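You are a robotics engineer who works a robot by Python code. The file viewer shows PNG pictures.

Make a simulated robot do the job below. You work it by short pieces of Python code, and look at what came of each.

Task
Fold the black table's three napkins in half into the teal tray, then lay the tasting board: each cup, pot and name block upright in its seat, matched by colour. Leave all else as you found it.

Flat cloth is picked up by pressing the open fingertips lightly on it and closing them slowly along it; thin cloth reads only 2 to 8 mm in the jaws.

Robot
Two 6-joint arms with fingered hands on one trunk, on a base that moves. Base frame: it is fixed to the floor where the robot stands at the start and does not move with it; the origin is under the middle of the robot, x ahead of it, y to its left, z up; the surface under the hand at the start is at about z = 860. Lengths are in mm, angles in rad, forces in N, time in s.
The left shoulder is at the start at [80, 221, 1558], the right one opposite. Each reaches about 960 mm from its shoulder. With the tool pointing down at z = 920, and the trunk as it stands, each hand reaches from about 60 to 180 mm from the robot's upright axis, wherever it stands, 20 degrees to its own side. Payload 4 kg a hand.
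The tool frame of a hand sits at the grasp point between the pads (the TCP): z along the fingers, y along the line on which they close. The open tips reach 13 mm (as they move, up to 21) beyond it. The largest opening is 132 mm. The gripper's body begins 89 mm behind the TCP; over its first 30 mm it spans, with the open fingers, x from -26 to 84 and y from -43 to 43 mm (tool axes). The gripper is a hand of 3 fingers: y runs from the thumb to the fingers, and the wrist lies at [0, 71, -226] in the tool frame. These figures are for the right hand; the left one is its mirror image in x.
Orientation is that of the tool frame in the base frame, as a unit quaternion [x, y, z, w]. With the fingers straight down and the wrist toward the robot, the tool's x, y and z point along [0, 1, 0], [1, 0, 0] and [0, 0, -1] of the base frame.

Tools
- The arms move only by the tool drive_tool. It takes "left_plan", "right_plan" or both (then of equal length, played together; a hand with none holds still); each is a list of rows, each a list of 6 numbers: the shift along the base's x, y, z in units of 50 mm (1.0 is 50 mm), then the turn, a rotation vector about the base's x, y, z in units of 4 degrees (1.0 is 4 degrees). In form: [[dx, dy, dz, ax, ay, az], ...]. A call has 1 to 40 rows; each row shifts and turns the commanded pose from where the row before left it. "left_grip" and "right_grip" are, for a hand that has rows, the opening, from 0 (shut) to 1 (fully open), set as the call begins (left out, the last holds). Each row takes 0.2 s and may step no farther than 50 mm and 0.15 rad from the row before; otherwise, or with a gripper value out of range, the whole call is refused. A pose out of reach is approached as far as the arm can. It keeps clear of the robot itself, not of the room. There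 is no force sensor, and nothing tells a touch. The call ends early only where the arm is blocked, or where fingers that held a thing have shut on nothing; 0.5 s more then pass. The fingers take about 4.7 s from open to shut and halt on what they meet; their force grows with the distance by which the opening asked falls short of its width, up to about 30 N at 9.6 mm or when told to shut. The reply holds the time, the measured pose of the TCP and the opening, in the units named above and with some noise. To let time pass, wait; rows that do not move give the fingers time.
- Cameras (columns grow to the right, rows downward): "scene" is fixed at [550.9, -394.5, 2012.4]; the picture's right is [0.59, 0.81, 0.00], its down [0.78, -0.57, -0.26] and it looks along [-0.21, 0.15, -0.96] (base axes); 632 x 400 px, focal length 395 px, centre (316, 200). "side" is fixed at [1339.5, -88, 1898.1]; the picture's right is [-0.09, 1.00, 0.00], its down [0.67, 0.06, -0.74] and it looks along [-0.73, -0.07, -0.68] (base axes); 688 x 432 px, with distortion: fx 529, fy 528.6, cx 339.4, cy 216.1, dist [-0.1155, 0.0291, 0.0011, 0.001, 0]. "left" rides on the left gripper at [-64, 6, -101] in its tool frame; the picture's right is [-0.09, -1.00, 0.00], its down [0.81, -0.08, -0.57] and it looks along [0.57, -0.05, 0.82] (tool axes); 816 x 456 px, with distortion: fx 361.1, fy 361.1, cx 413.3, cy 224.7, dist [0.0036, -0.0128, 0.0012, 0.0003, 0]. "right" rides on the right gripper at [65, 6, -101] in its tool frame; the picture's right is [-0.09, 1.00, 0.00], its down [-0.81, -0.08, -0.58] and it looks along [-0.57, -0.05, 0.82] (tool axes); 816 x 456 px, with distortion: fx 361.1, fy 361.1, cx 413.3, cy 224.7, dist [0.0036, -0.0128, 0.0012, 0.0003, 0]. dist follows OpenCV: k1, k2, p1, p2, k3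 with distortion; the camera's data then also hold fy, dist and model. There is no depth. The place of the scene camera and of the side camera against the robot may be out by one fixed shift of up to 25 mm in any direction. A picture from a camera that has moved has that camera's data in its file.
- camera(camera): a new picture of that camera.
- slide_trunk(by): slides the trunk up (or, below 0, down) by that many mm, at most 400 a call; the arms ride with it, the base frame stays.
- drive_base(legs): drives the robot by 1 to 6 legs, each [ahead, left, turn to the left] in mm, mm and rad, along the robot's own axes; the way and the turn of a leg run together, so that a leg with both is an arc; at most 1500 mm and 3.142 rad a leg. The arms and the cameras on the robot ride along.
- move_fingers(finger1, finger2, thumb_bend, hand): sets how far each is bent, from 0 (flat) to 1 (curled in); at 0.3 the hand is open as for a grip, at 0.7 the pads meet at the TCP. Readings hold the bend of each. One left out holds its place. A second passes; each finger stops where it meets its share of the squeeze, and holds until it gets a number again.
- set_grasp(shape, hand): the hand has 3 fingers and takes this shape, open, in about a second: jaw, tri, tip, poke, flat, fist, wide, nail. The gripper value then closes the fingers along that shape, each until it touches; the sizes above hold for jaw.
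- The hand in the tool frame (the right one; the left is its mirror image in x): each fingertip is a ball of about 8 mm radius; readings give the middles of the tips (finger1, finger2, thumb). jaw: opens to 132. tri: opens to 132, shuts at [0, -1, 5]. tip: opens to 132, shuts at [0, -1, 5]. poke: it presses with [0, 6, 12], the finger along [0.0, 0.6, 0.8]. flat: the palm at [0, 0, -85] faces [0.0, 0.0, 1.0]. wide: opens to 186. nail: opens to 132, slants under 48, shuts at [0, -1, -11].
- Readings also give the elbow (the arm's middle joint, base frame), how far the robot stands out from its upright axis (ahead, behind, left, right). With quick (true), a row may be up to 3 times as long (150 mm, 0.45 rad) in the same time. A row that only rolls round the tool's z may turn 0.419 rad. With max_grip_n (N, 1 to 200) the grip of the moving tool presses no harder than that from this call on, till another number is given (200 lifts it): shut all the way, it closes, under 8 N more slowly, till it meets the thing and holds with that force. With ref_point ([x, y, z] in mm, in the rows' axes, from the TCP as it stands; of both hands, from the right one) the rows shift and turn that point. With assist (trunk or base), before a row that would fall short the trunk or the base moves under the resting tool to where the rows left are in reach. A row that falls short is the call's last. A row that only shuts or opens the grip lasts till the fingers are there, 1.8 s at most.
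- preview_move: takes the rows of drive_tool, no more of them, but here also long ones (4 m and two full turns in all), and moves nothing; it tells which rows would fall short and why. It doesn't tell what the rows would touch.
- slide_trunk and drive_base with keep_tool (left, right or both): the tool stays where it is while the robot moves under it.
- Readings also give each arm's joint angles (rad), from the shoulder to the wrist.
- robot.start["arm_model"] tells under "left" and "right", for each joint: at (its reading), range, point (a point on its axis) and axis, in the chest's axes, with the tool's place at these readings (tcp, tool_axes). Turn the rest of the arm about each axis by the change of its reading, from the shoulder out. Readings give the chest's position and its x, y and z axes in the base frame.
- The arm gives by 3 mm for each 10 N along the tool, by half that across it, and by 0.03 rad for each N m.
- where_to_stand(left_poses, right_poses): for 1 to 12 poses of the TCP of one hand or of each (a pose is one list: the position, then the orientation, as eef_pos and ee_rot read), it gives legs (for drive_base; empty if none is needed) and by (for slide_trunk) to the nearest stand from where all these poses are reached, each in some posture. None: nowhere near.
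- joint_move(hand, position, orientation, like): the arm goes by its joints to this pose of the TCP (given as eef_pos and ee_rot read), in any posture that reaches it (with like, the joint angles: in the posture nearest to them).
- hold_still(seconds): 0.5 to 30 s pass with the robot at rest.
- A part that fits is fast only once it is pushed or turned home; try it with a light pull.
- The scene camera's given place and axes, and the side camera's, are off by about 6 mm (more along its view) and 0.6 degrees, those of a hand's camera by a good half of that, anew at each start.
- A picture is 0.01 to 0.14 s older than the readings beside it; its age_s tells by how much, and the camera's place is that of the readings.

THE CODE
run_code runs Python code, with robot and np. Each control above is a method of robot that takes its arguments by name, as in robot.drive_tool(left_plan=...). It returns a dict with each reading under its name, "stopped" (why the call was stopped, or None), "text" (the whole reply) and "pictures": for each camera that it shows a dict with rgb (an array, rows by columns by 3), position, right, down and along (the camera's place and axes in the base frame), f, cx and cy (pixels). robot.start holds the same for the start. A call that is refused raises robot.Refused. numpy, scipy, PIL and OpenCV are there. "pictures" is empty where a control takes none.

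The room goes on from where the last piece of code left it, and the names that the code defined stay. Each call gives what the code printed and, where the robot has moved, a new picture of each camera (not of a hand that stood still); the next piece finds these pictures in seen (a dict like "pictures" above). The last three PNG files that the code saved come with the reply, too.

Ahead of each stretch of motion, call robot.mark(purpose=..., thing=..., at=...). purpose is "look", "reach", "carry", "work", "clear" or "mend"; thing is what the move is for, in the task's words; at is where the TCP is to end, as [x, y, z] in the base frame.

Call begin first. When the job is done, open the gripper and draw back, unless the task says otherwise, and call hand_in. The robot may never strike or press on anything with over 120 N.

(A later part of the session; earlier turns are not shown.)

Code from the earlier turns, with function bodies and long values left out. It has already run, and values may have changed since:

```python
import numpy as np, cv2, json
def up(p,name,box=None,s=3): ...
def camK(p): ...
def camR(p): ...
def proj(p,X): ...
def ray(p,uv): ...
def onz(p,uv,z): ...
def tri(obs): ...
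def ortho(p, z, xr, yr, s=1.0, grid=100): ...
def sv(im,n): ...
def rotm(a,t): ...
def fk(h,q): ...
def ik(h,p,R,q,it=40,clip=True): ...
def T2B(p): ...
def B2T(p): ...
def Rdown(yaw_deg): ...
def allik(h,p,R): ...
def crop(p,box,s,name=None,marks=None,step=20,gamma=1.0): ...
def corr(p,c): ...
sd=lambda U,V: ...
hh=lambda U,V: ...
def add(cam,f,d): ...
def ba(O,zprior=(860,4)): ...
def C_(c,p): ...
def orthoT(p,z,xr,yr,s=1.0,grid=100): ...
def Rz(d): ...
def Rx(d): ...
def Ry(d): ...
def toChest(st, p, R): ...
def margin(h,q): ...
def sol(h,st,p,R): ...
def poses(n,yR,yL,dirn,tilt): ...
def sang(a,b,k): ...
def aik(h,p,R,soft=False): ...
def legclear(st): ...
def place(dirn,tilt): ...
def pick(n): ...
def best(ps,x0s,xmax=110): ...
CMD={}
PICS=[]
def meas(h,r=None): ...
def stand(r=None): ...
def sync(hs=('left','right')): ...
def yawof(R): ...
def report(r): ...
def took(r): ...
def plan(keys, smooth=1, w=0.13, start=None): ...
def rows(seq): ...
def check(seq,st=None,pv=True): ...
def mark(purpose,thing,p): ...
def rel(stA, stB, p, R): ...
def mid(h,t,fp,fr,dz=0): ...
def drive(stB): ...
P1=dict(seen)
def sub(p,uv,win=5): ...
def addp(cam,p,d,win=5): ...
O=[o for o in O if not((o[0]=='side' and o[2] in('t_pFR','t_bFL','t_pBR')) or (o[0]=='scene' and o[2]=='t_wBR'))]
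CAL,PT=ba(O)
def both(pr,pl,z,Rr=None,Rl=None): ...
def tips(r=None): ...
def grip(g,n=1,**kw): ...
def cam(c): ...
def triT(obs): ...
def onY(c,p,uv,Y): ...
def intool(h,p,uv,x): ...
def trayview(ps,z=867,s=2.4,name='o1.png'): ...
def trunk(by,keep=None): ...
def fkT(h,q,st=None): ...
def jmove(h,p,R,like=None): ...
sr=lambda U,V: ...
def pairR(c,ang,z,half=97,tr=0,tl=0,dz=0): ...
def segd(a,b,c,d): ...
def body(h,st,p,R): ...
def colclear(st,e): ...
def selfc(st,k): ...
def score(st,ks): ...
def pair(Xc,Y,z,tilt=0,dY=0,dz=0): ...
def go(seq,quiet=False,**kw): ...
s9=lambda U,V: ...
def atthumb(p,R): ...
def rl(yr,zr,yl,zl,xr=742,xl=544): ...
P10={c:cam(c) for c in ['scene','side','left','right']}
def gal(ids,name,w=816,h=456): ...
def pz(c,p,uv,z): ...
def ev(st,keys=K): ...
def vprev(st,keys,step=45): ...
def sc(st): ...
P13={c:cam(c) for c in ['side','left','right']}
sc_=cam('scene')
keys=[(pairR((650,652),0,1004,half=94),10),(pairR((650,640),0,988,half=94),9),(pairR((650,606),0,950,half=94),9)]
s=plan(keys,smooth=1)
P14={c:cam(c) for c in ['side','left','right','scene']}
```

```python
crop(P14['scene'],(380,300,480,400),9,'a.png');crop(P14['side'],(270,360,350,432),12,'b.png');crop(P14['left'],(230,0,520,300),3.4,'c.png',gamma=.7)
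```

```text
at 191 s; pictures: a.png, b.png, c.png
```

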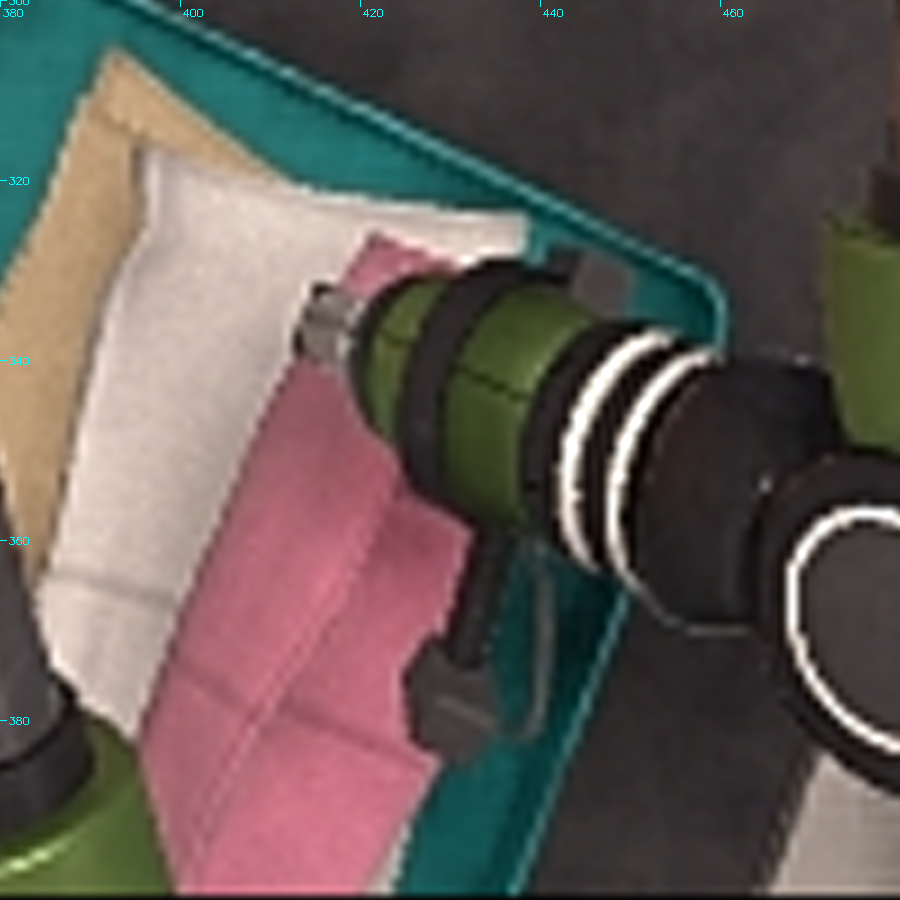

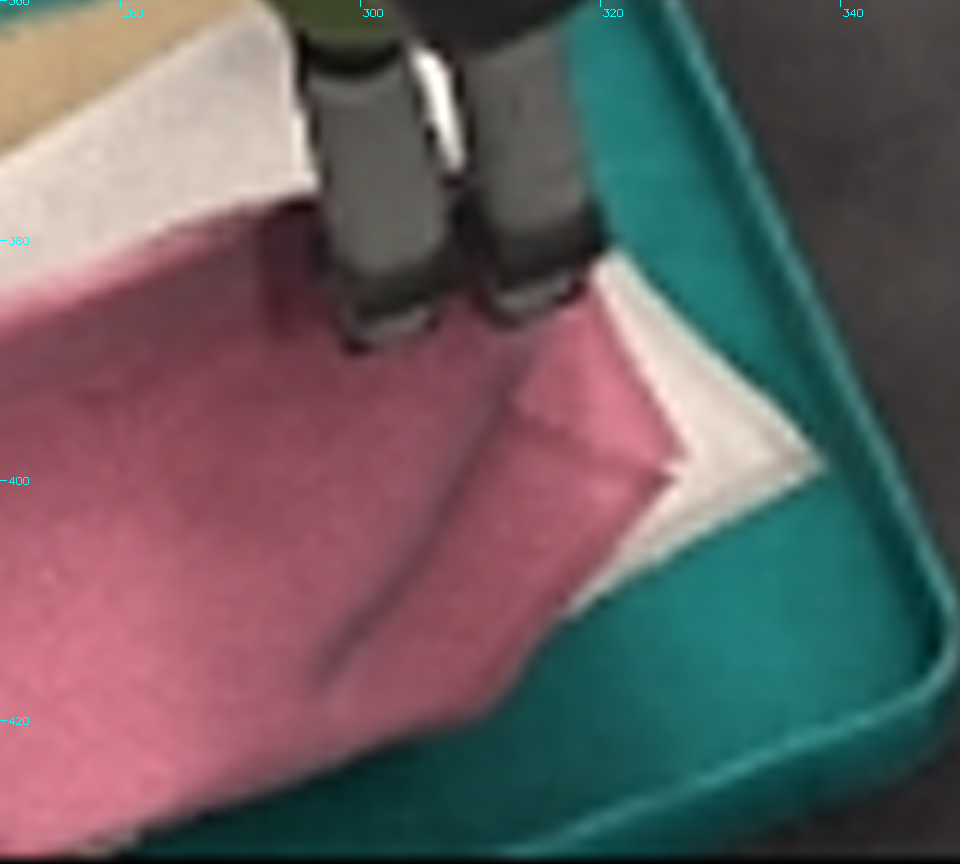

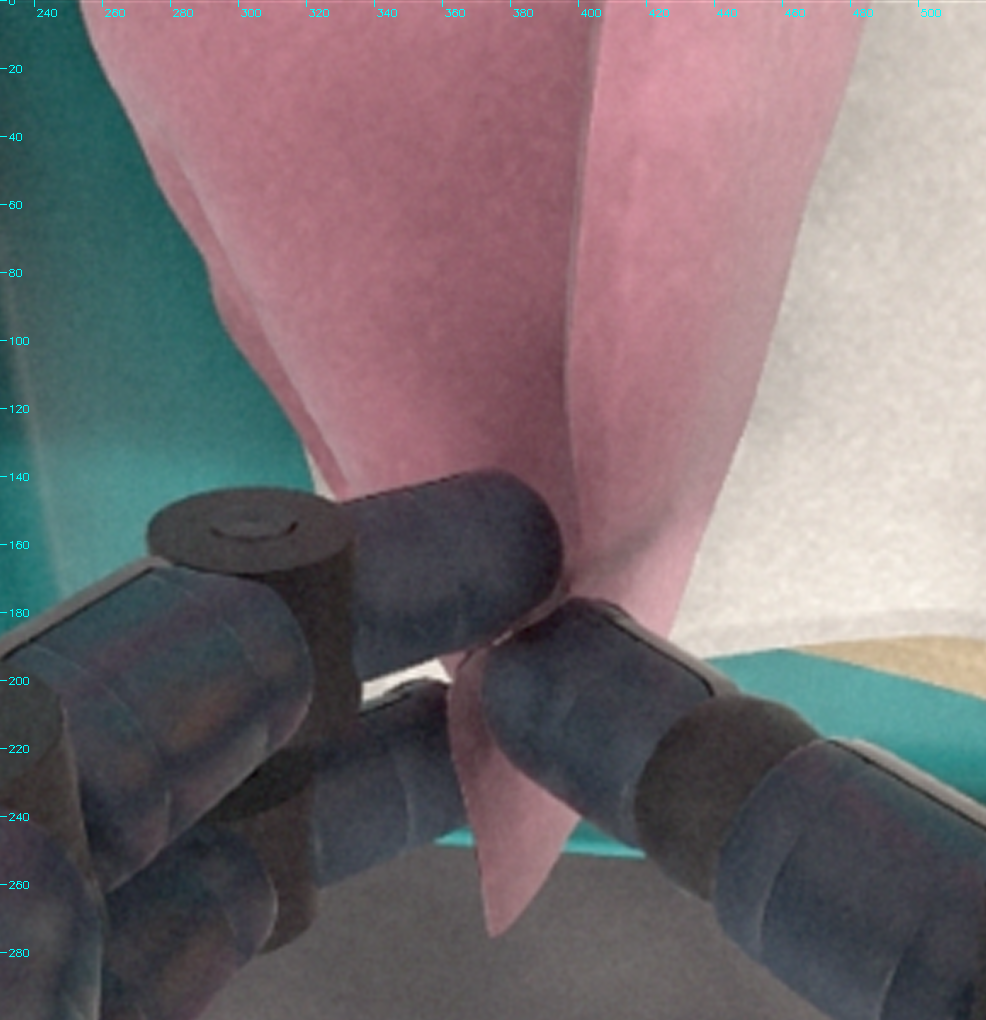

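```python
print(pz('side',P14['side'],(327,398),868),pz('right',P14['right'],(314,70),868),pz('right',P14['right'],(289,88),869))
keys=[(rl(570,920,560,920,xr=744,xl=556),9),(rl(544,899,528,899,xr=744,xl=556),8)]
s=plan(keys,smooth=1);check(s,pv=False)
go(s)
P15={c:cam(c) for c in ['side','left','right','scene']}
trayview([('side',P15['side']),('left',P15['left']),('right',P15['right']),('scene',P15['scene'])],z=871)
```

```text
[516.9  638.15 868.  ] [772.68 652.75 868.  ] [765.85 666.71 869.  ]
  left 14 rows; q min [-0.49  0.64  0.58  0.65 -1.64  1.17] max [-0.36  0.65  0.72  0.68 -1.44  1.18] maxstep 0.02
  right 14 rows; q min [-0.01  0.61  0.6   0.65 -0.93  1.86] max [ 0.08  0.72  0.64  0.71 -0.92  2.  ] maxstep 0.01
  left: [556.58 529.04 898.9 ] yaw 90.1 z-axis [ 0. -0. -1.] w 3.9 off-cmd [ 0.58  1.04 -0.1 ]
  right: [743.42 545.03 899.2 ] yaw -89.9 z-axis [ 0.  0. -1.] w 4.5 off-cmd [-0.58  1.03  0.2 ]
  t 194.9 stopped None stand [  88.11  253.01   40.88 1553.7 ]
at 195 s; pictures: scene, right, left, side, o1.png
```

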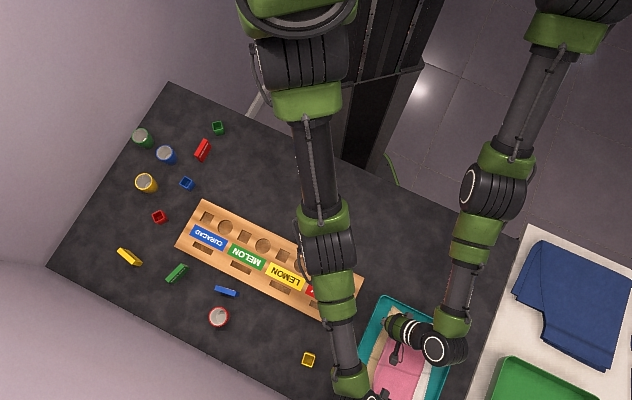

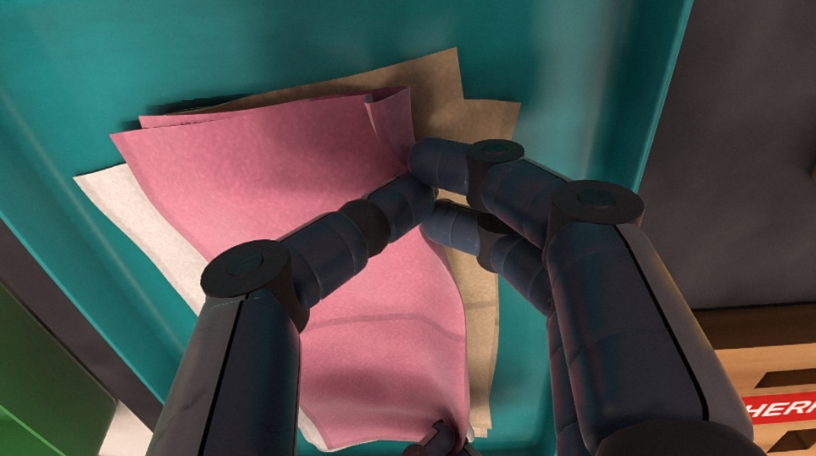

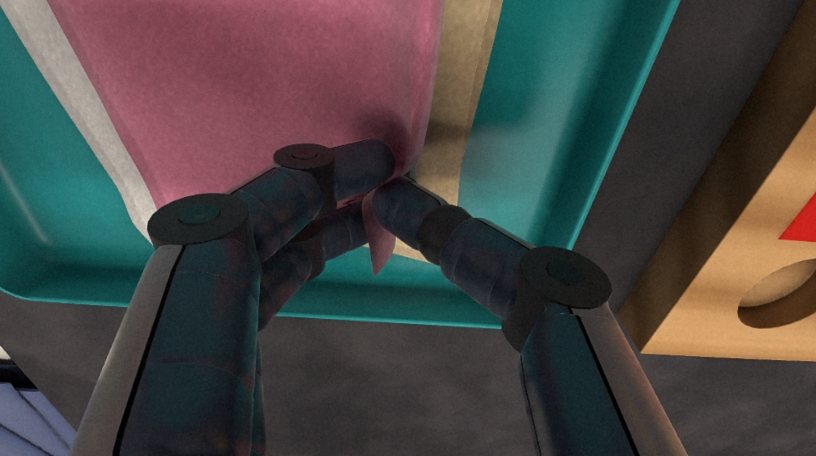

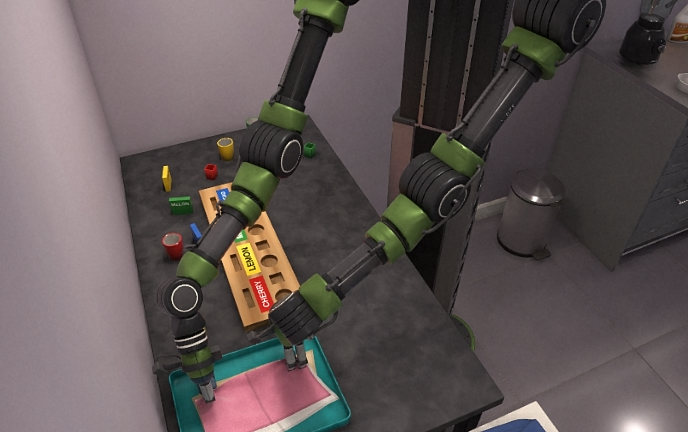

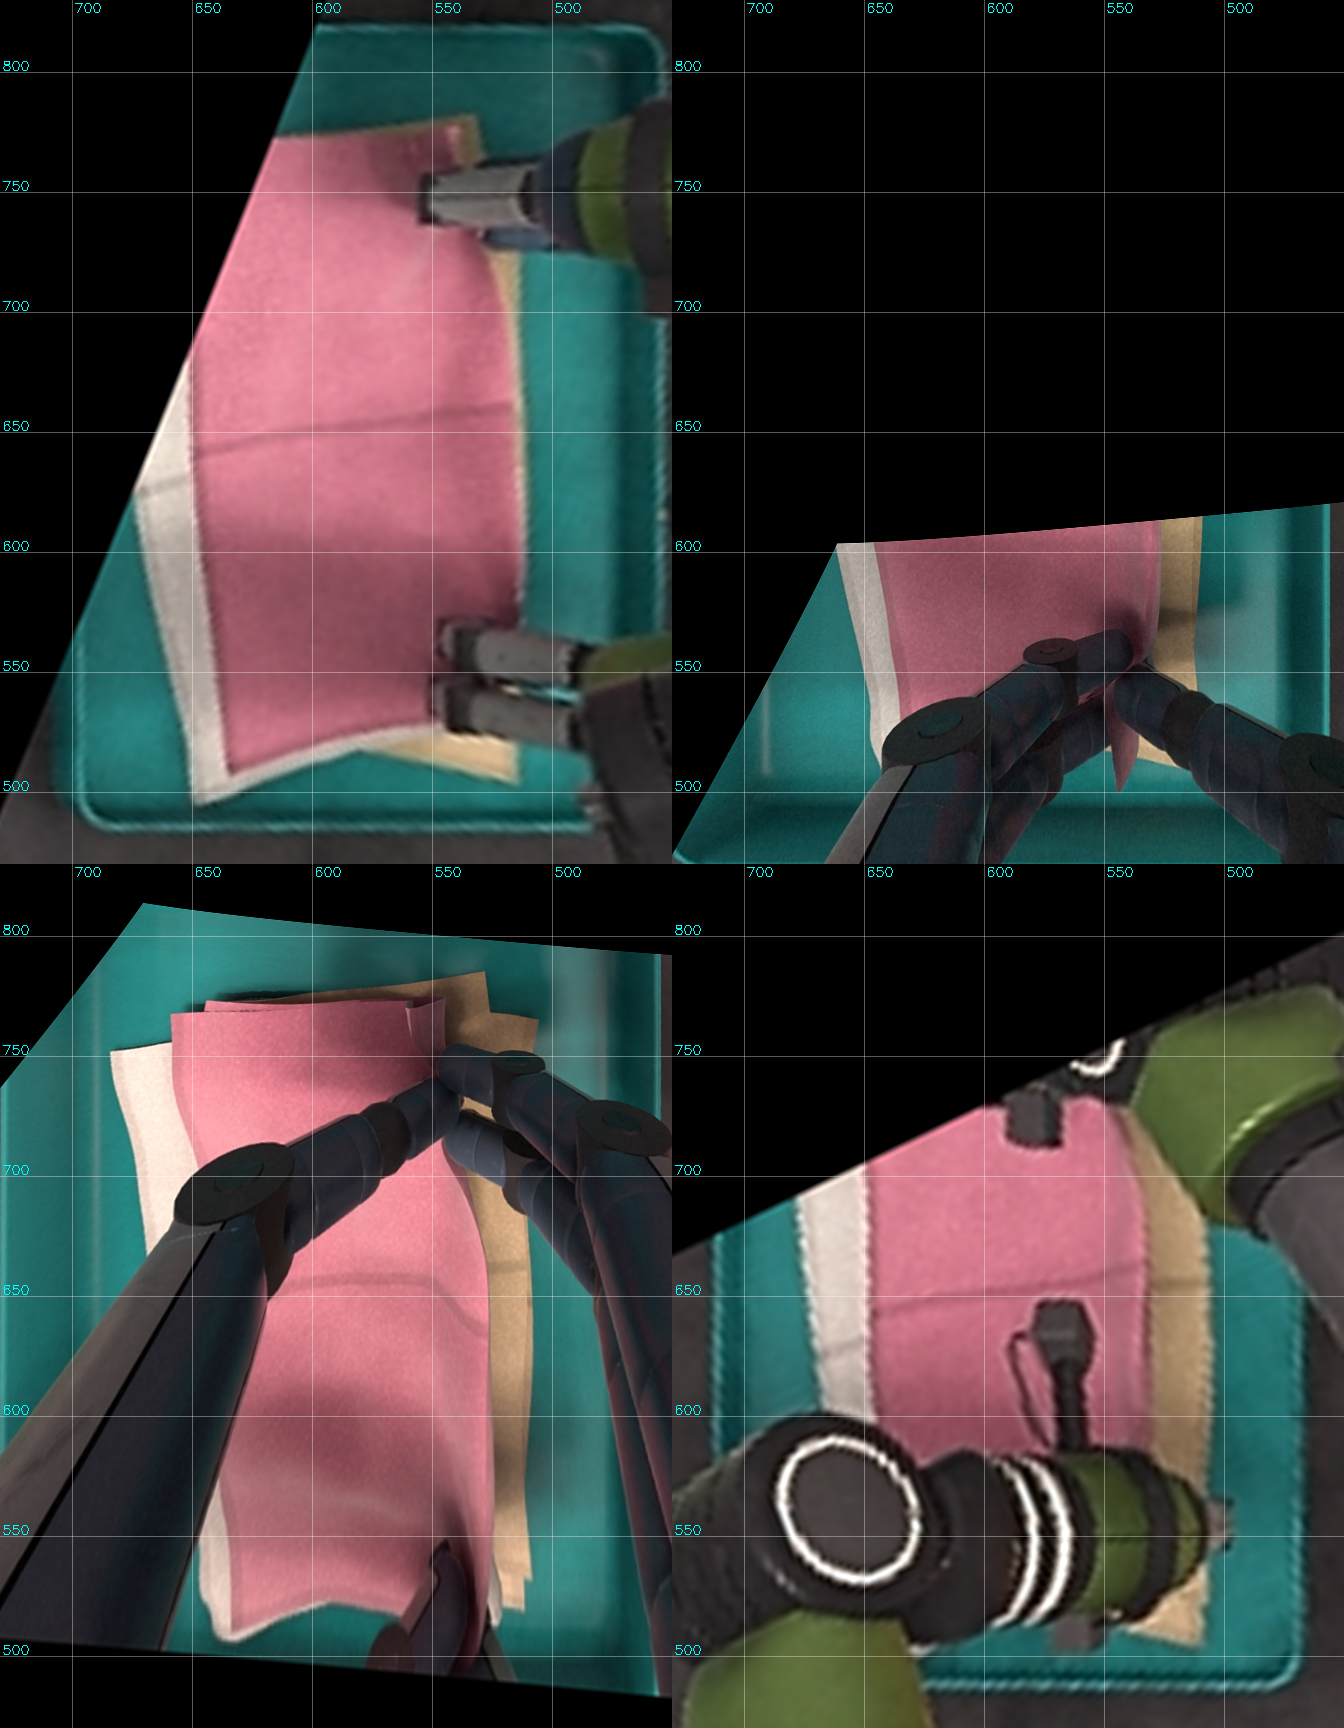

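```python
pr,Rr=CMD['right'];pl,Rl=CMD['left']
mark('clear','pink napkin',[pr[0]-10,pr[1]-25,985])
s=plan([({'right':(pr+[0,-5,-1],Rr),'left':(pl+[0,-3,-1],Rl)},-2),({'right':(pr+[0,-15,4],Rr),'left':(pl+[0,-11,4],Rl)},-4),({'right':(pr+[0,-18,30],Rr),'left':(pl+[0,-14,30],Rl)},-3),({'right':([pr[0]-10,pr[1]-25,985],Rr),'left':([pl[0]-10,pl[1]-20,985],Rl)},25)])
r=go(s,left_grip=36/132,right_grip=36/132,max_grip_n=200)
P16={c:cam(c) for c in ['scene','side','left','right']}
trayview([('side',P16['side']),('left',P16['left']),('right',P16['right']),('scene',P16['scene'])],z=872)
```

```text
left: [545.1  508.98 985.3 ] yaw 90.1 z-axis [ 0. -0. -1.] w 34.8 off-cmd [-0.9   0.98  0.3 ]
  right: [733.29 519.62 985.4 ] yaw -89.9 z-axis [ 0.  0. -1.] w 35.1 off-cmd [-0.71  0.62  0.4 ]
  t 199.5 stopped None stand [  88.11  253.01   40.88 1553.7 ]
at 200 s; pictures: scene, right, left, side, o1.png
```

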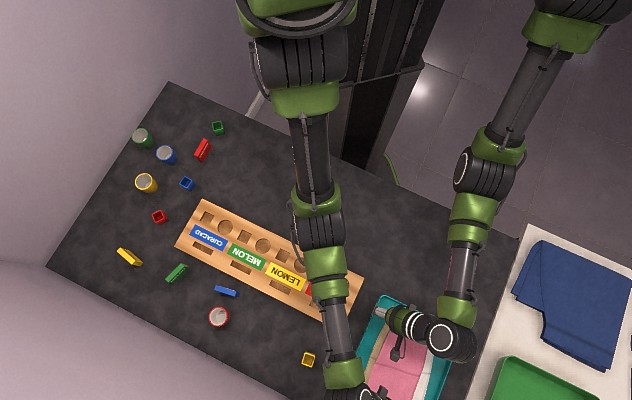

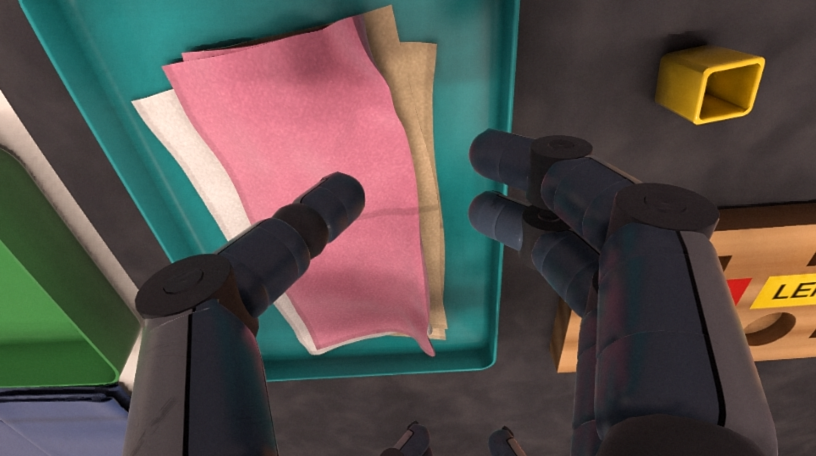

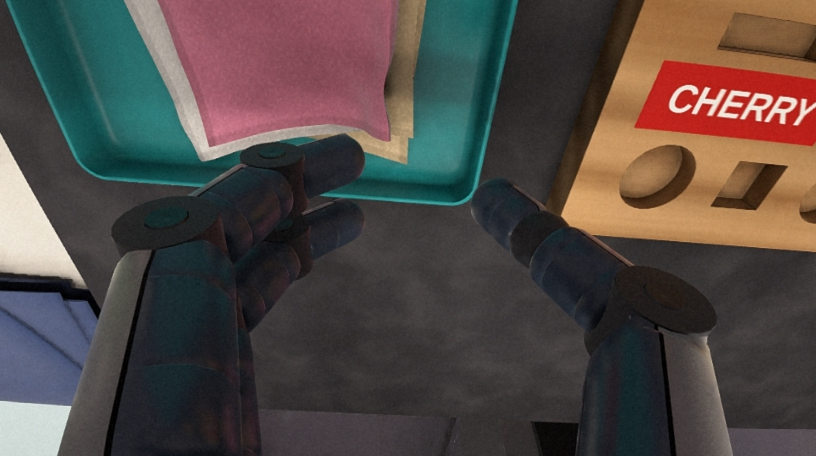

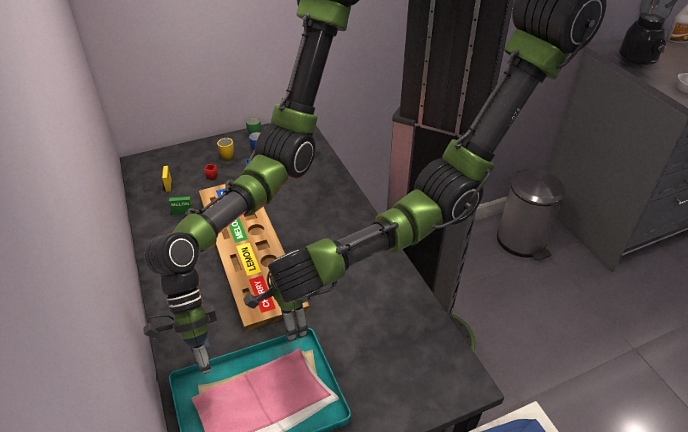

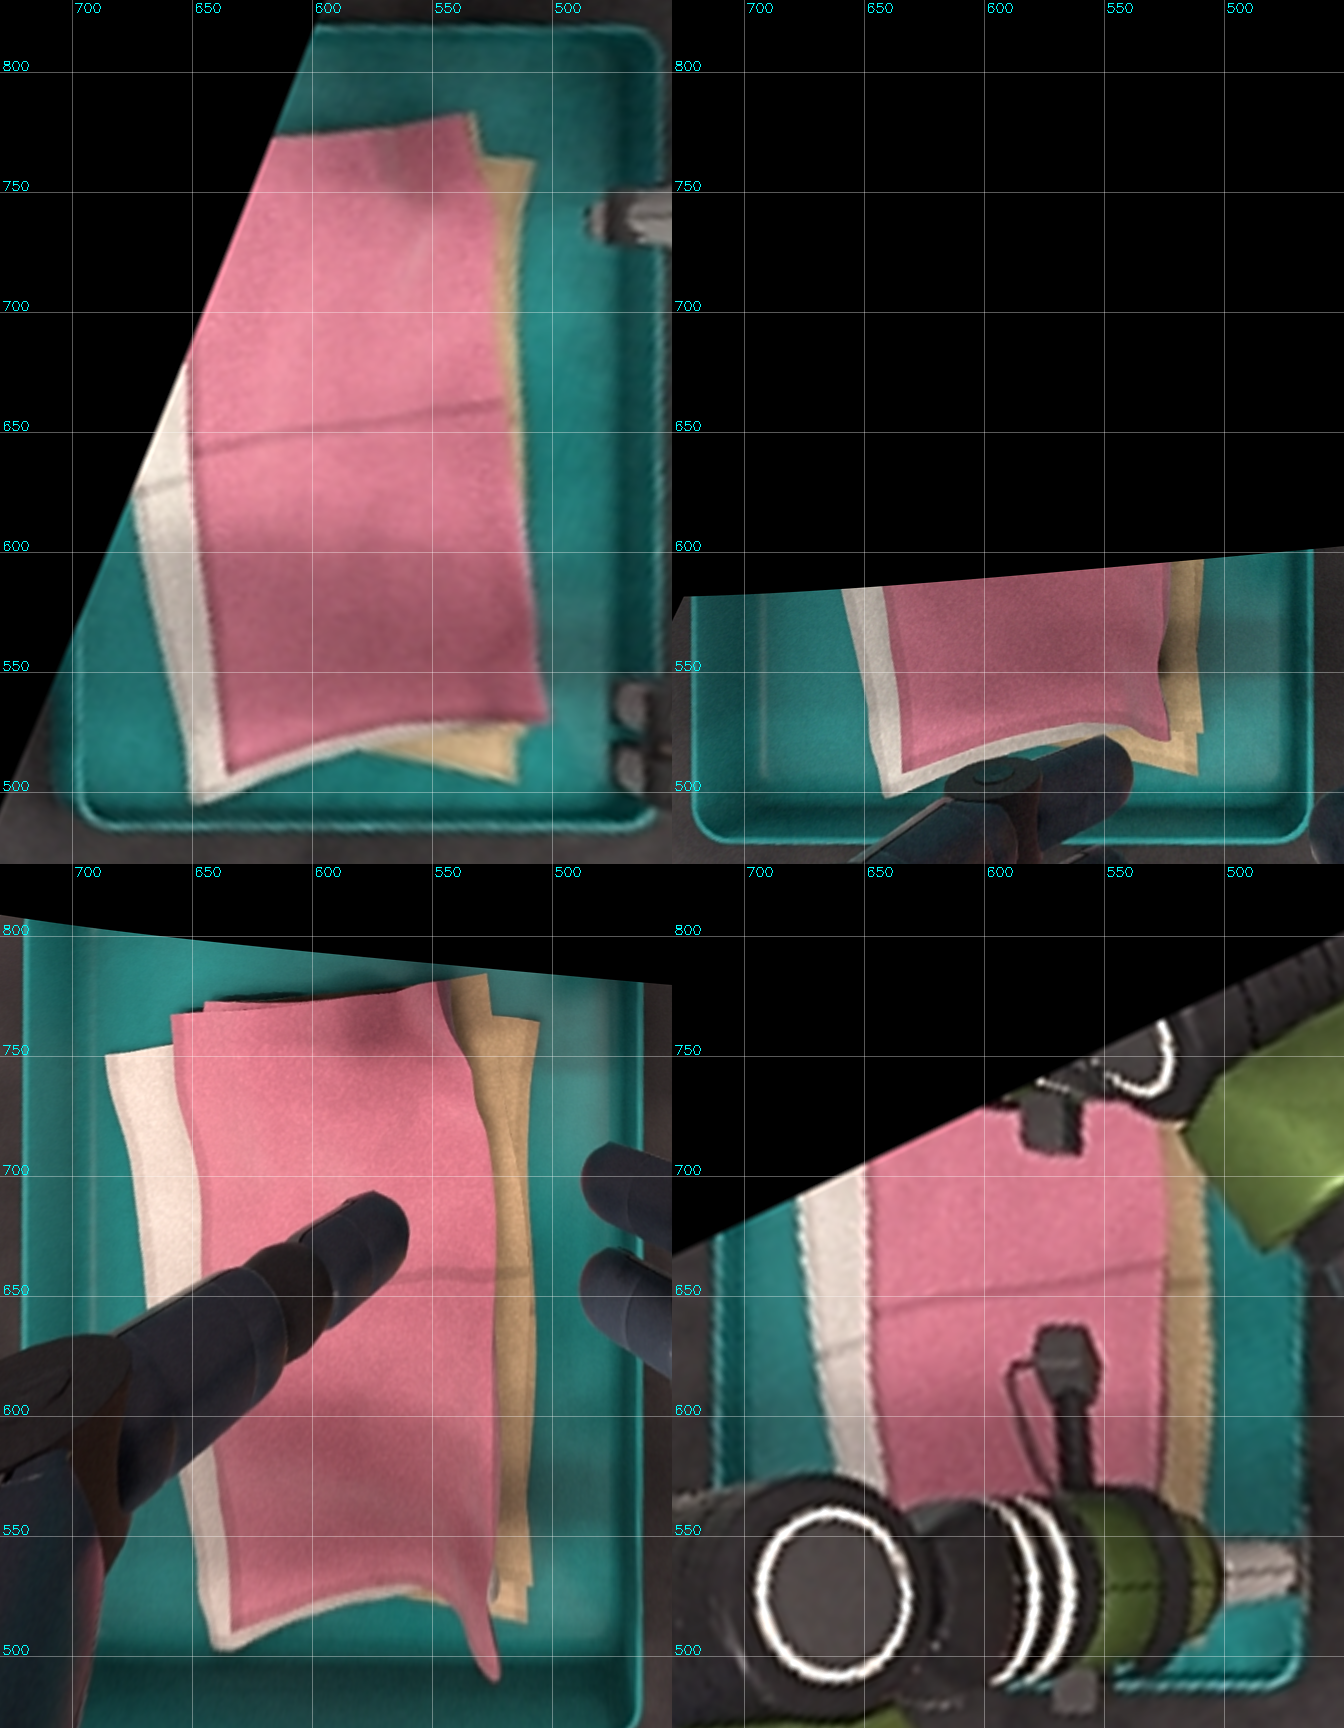

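```python
crop(P16['side'],(270,335,350,415),10,'a.png');crop(P16['right'],(280,240,480,390),5,'b.png');crop(P16['left'],(290,0,450,180),5,'c.png',gamma=.7)
print(triT([('right',P16['right'],(433,354)),('left',P16['left'],(388,140)),('side',P16['side'],(300,349))]))
print(triT([('right',P16['right'],(356,15)),('side',P16['side'],(191.5,400))]))
print(triT([('right',P16['right'],(417,207)),('side',P16['side'],(246.5,372.5))]))
print(triT([('right',P10['right'],(474,338)),('left',P10['left'],(428,139)),('side',P10['side'],(304,355))]))
print(triT([('right',P10['right'],(361,57)),('side',P10['side'],(202,416))]))
```

```text
(array([533.53, 522.67, 900.4 ]), [array([-0.7, -0.5]), array([ 0.1, -0. ]), array([ 0. , -0.3])])
(array([782.14, 544.6 , 882.17]), [array([0.1, 0.2]), array([-0.,  0.])])
(array([659.61, 522.3 , 874.31]), [array([3.3, 3.8]), array([-0.7,  1.5])])
(array([527.58, 529.82, 882.99]), [array([-0.6, -0.1]), array([ 0.6, -0.6]), array([ 0.1, -0.2])])
(array([769.5 , 588.79, 883.74]), [array([0.2, 0.4]), array([-0.1,  0.1])])
at 200 s; pictures: a.png, b.png, c.png
```

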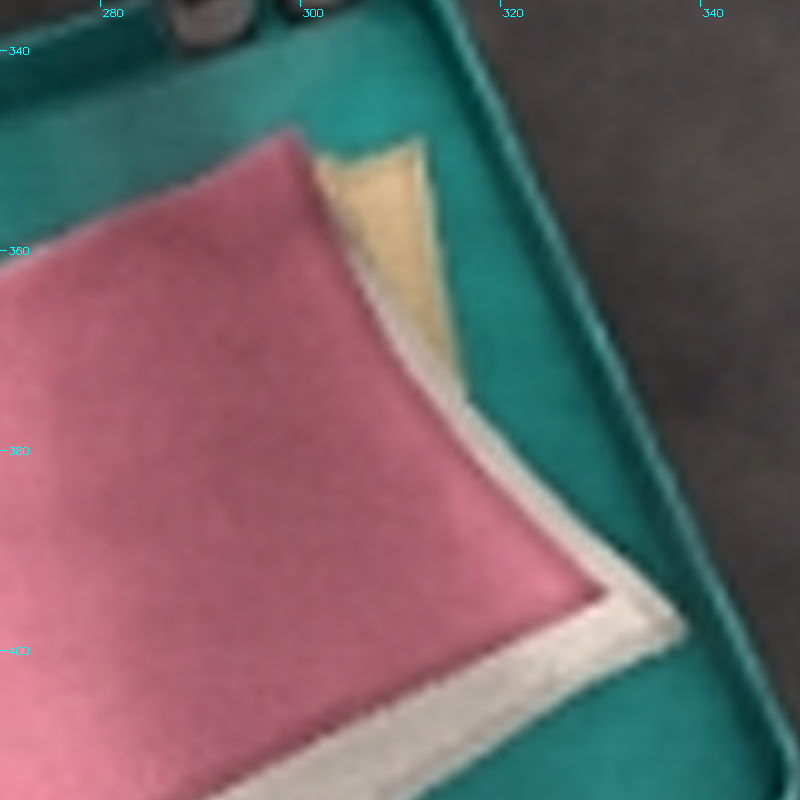

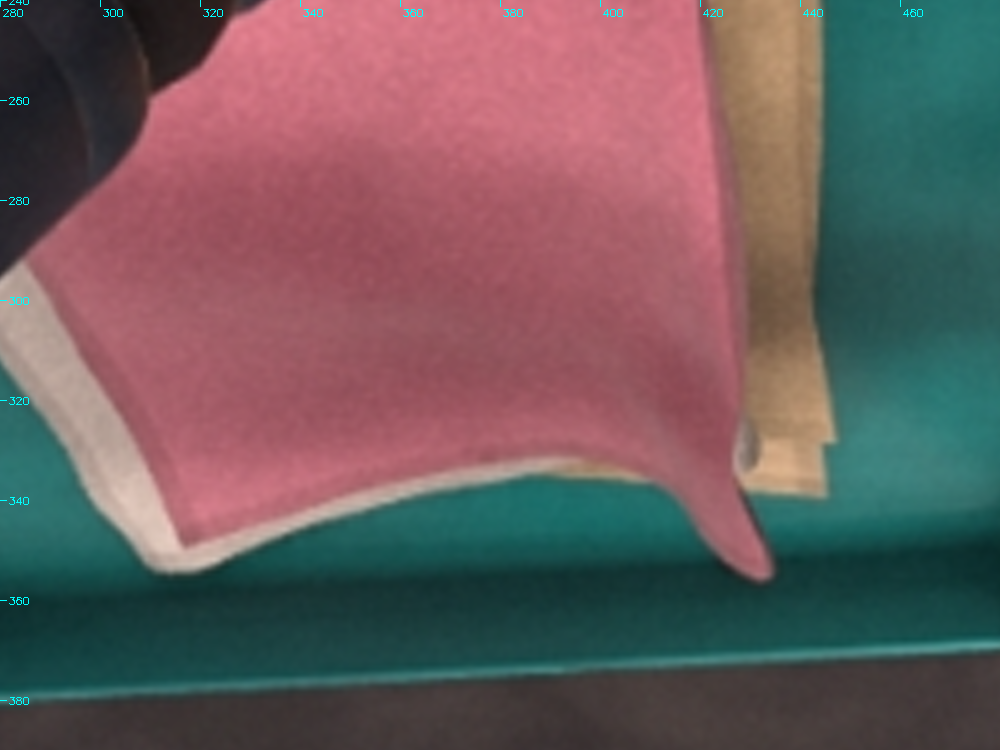

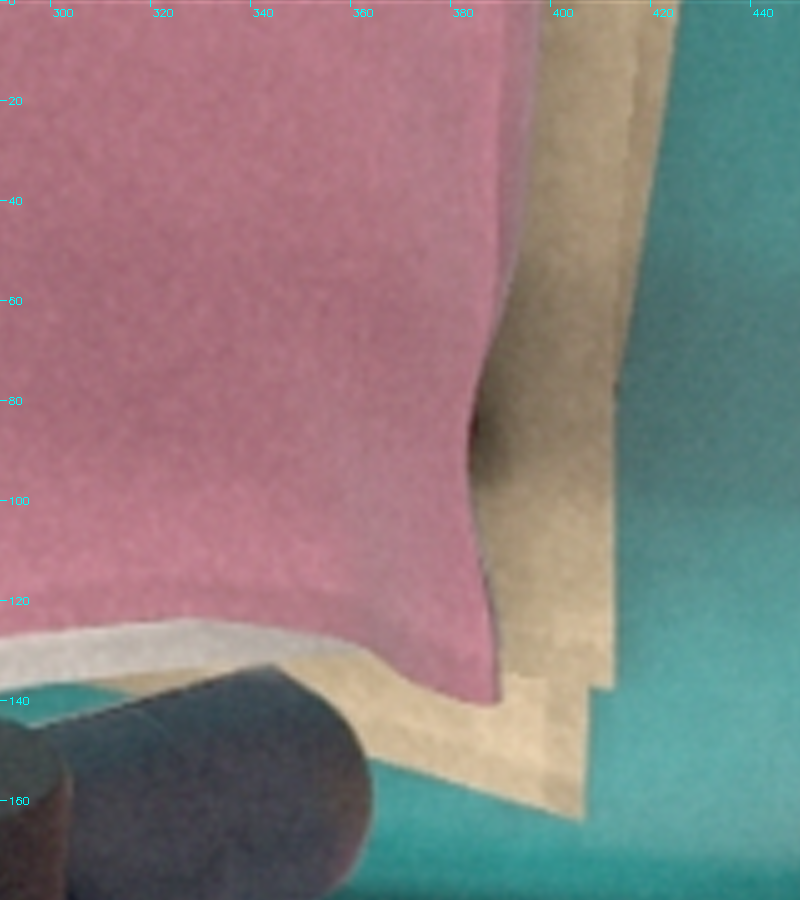

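```python
Rl=Rdown(90)
mark('work','pink napkin',[540,531,884.5])
s=plan([({'left':([541,541,925],Rl)},12),({'left':([541,538,903],Rl)},8),({'left':([540,531,884.5],Rl)},5),({'left':([540,531,884.5],Rl)},-2)])
go(s,left_grip=0,max_grip_n=16)
pa=cam('right')
mark('clear','pink napkin',[535,505,985])
s=plan([({'left':([540,530,905],Rl)},10),({'left':([535,505,985],Rl)},25)])
go(s)
P17={c:cam(c) for c in ['scene','side','left','right']}
crop(P17['side'],(270,335,350,415),10,'a.png');crop(P17['right'],(280,240,480,390),5,'b.png');crop(pa,(280,240,520,440),4,'c.png')
```

```text
left: [540.07 532.67 884.3 ] yaw 90.1 z-axis [ 0. -0. -1.] w 0.0 off-cmd [ 0.07  1.67 -0.2 ]
  right: [733.54 520.51 985.4 ] yaw -89.9 z-axis [ 0.  0. -1.] w 35.1 off-cmd [-0.46  1.51  0.4 ]
  t 203.2 stopped None stand [  88.11  253.01   40.88 1553.7 ]
  left: [534.8  506.39 984.9 ] yaw 90.1 z-axis [ 0. -0. -1.] w 0.0 off-cmd [-0.2   1.39 -0.1 ]
  right: [733.67 520.55 985.3 ] yaw -89.9 z-axis [ 0.  0. -1.] w 35.1 off-cmd [-0.33  1.55  0.3 ]
  t 205.4 stopped None stand [  88.11  253.01   40.88 1553.7 ]
at 206 s; pictures: scene, left, side, a.png, b.png, c.png
```

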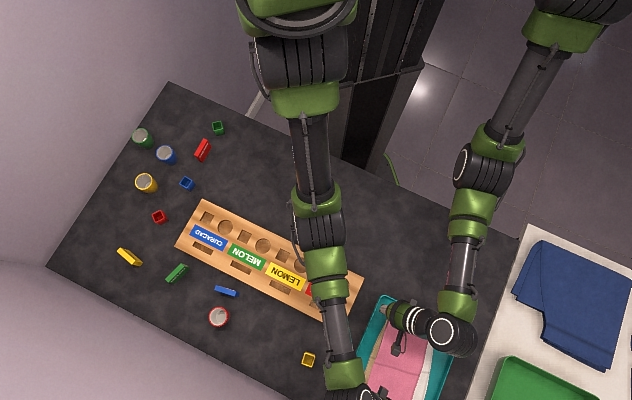

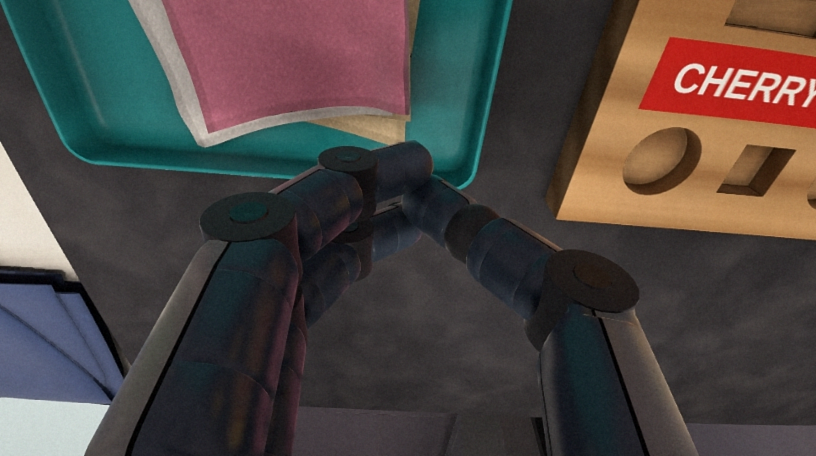

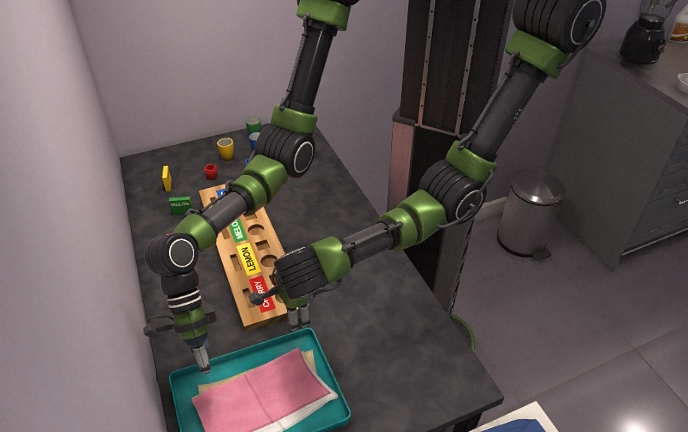

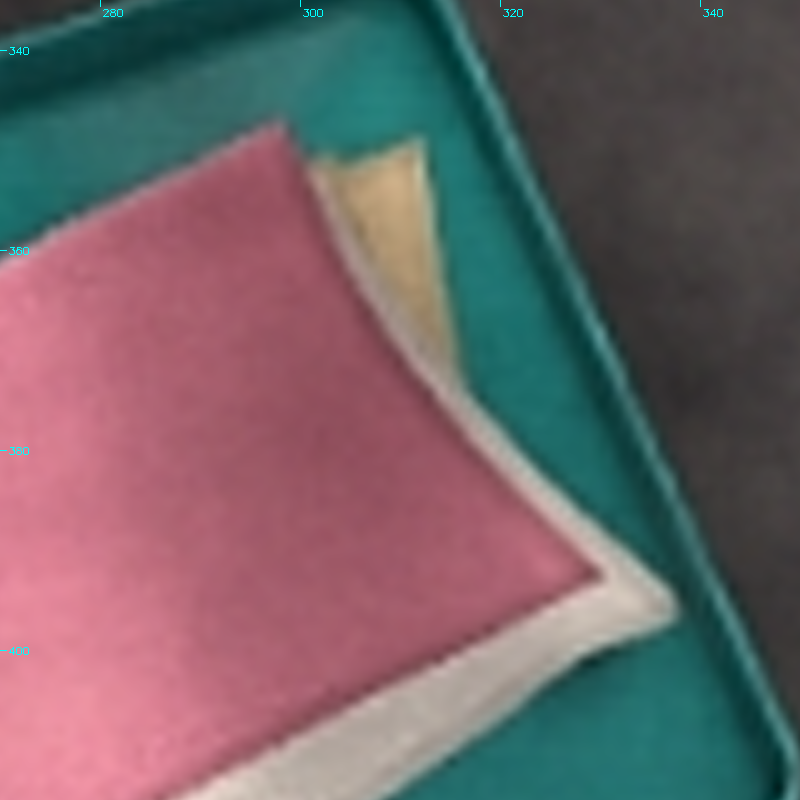

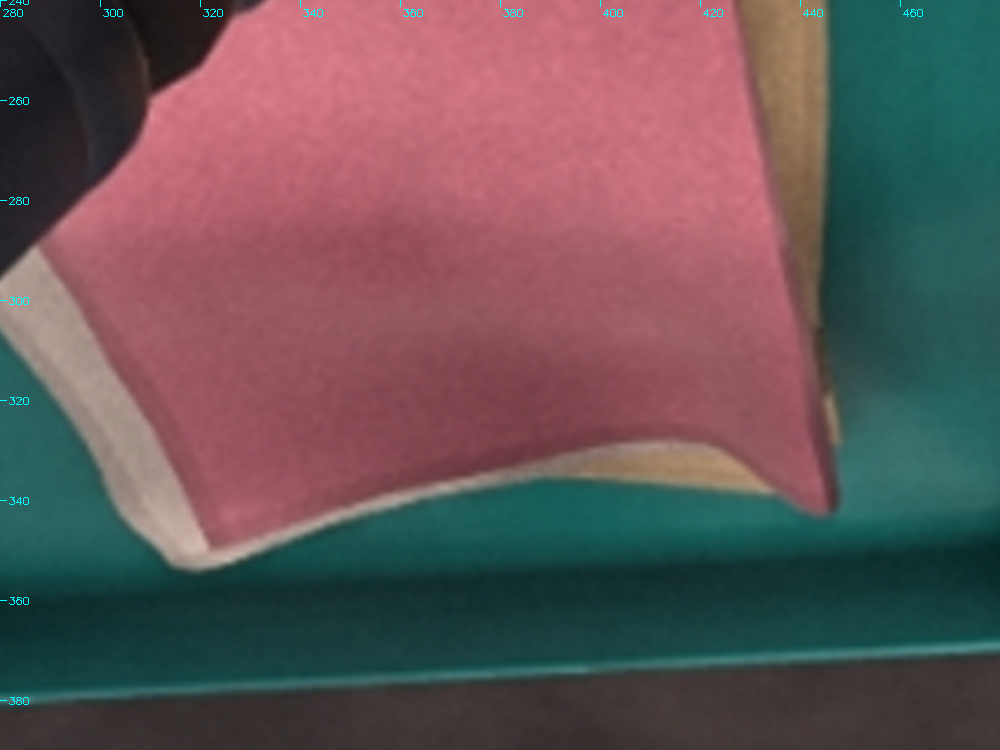

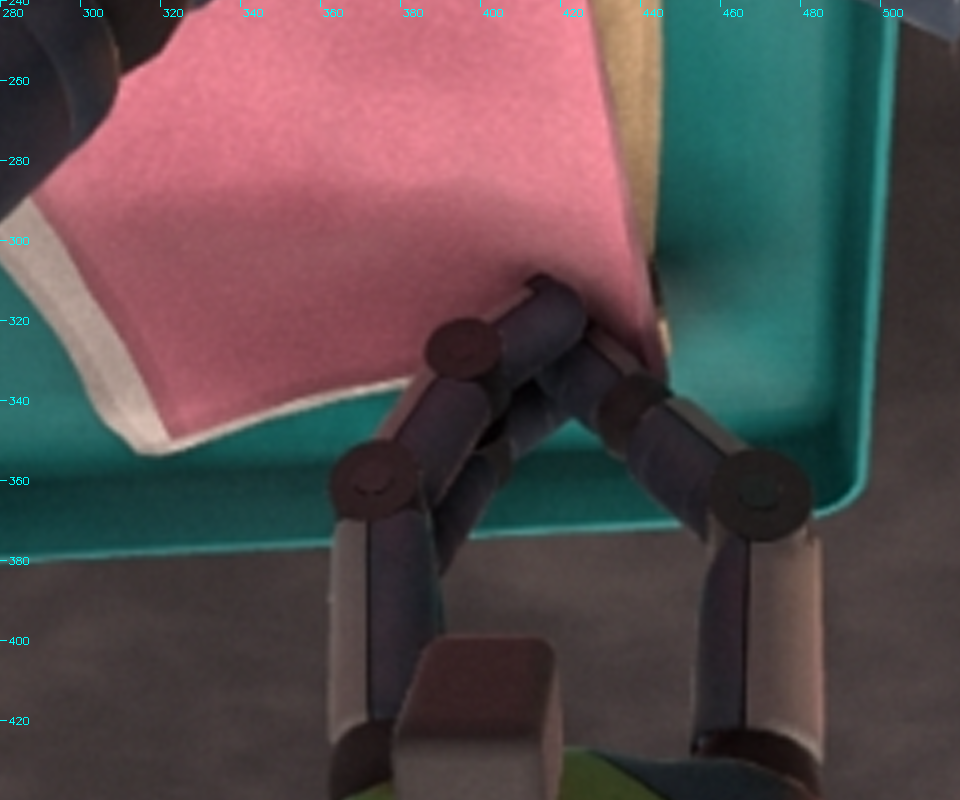

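```python
print(triT([('right',P17['right'],(446,342)),('left',P17['left'],(404,116)),('side',P17['side'],(298,347))]))
print(CAL);print(len(O),sorted({o[0] if isinstance(o[0],str) else str(type(o[0])) for o in O}))
print(O[0][:1],[type(x) for x in O[0]])
```

```text
(array([534.35, 511.62, 891.02]), [array([-0.4,  0.9]), array([ 2.1, -1.4]), array([0.2, 0.3])])
{'scene': array([ 4.68,  4.74, -7.01, -0.  , -0.01, -0.  ]), 'side': array([ 6.2 , 13.72,  0.78, -0.  ,  0.  , -0.  ]), 'left': array([-1.7 , -0.47,  2.47,  0.  ,  0.  , -0.  ]), 'right': array([-0.88,  2.49,  0.25, -0.  ,  0.  ,  0.  ])}
62 ['left', 'right', 'scene', 'side']
('scene',) [<class 'str'>, <class 'dict'>, <class 'str'>, <class 'numpy.ndarray'>]
at 206 s; pictures: none, as the robot has not moved
```

```python
crop(P16['left'],(540,0,816,260),4,'a.png',gamma=.8);crop(P16['right'],(640,20,790,140),7,'b.png',gamma=.8)
crop(P1['side'],(150,105,330,275),7,'c.png',gamma=.8)
for i,(c,p,L) in enumerate(PICS):
    if c in('left','right'):print(i,c,np.round(B2T(p['position'])),np.round(B2T(p['along']),2),end=' | ')
```

```text
0 right [489.  -2. 975.] [-0.57  0.04 -0.82] | 1 left [301.  19. 974.] [-0.57 -0.05 -0.82] | 2 right [ 488.    2. 1004.] [-0.57  0.06 -0.82] | 3 left [ 301.   22. 1004.] [-0.57 -0.07 -0.82] | 8 right [805. 528. 988.] [-0.57  0.05 -0.82] | 9 left [621. 550. 988.] [-0.57 -0.05 -0.82] | 10 right [ 804.  558. 1066.] [-0.57  0.05 -0.82] | 12 right [807. 544. 981.] [-0.57  0.06 -0.82] | 13 right [806. 592. 995.] [-0.57  0.01 -0.82] | 14 left [ 619.  569. 1066.] [-0.57 -0.05 -0.82] | 15 right [808. 598. 983.] [-0.57 -0.03 -0.82] | 16 right [808. 563. 985.] [-0.57 -0.01 -0.82] | 18 right [ 804.  589. 1000.] [-0.58  0.06 -0.82] | 19 left [ 620.  570. 1008.] [-0.57 -0.05 -0.82] | 22 right [805.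 525. 980.] [-0.57  0.11 -0.81] | 23 left [626. 541. 981.] [-0.57 -0.02 -0.82] | 26 right [ 805.  503. 1126.] [-0.57  0.05 -0.82] | 27 left [ 625.  515. 1126.] [-0.57 -0.06 -0.82] | 28 right [ 805.  532. 1079.] [-0.57  0.05 -0.82] | 30 right [ 804.  565. 1025.] [-0.57  0.05 -0.82] | 31 left [ 625.  578. 1021.] [-0.57 -0.06 -0.82] | 34 right [ 799.  589. 1091.] [-0.57  0.05 -0.82] | 35 left [ 619.  601. 1091.] [-0.57 -0.06 -0.82] | 38 right [ 490.  613. 1001.] [-0.57  0.06 -0.82] | 39 left [ 296.  628. 1001.] [-0.57 -0.07 -0.82] | 40 right [490. 612. 976.] [-0.57  0.06 -0.82] | 41 left [297. 623. 973.] [-0.58 -0.04 -0.82] | 43 right [ 536.  607. 1066.] [-0.57  0.05 -0.82] | 46 right [ 528.  620. 1046.] [-0.57  0.05 -0.82] | 48 right [496. 676. 988.] [-0.57 -0.2  -0.8 ] | 50 right [498. 746. 989.] [-0.57 -0.2  -0.79] | 52 right [486. 651. 987.] [-0.58  0.04 -0.82] | 53 right [485. 649. 974.] [-0.58  0.04 -0.82] | 55 right [ 502.  648. 1101.] [-0.57  0.05 -0.82] | 57 right [ 808.  666. 1121.] [-0.57  0.06 -0.82] | 58 right [ 809.  578. 1043.] [-0.57  0.06 -0.82] | 59 left [ 607.  604. 1044.] [-0.57 -0.06 -0.82] | 62 right [ 808.  643. 1059.] [-0.57  0.06 -0.82] | 64 right [ 807.  577. 1000.] [-0.57  0.06 -0.82] | 65 left [ 609.  565. 1000.] [-0.57 -0.06 -0.82] | 70 left [ 609.  545. 1092.] [-0.57 -0.06 -0.82] | 71 right [ 806.  556. 1091.] [-0.57  0.06 -0.82] | 74 left [ 296.  318. 1046.] [-0.57 -0.02 -0.82] | 75 right [ 490.  293. 1046.] [-0.57  0.09 -0.82] | 76 left [293. 323. 976.] [-0.57 -0.01 -0.82] | 77 right [487. 301. 975.] [-0.56  0.08 -0.82] | 78 left [294. 324. 996.] [-0.58 -0.02 -0.82] | 79 right [486. 301. 996.] [-0.57  0.08 -0.82] | 81 left [ 618.  656. 1135.] [-0.57 -0.06 -0.82] | 82 right [ 806.  643. 1135.] [-0.57  0.05 -0.82] | 85 left [ 620.  613. 1050.]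 [-0.57 -0.06 -0.82] | 86 right [ 808.  601. 1051.] [-0.57  0.05 -0.82] | 89 left [ 621.  535. 1000.] [-0.57 -0.06 -0.82] | 90 right [ 808.  539. 1000.] [-0.57  0.05 -0.82] | 94 left [ 609.  515. 1086.] [-0.57 -0.06 -0.82] | 95 right [ 799.  514. 1086.] [-0.57  0.05 -0.82] | 96 right [ 799.  515. 1086.] [-0.57  0.05 -0.82] | 99 left [ 599.  513. 1086.] [-0.57 -0.06 -0.82] | 100 right [ 799.  515. 1086.] [-0.57  0.05 -0.82] |
at 206 s; pictures: a.png, b.png, c.png
```

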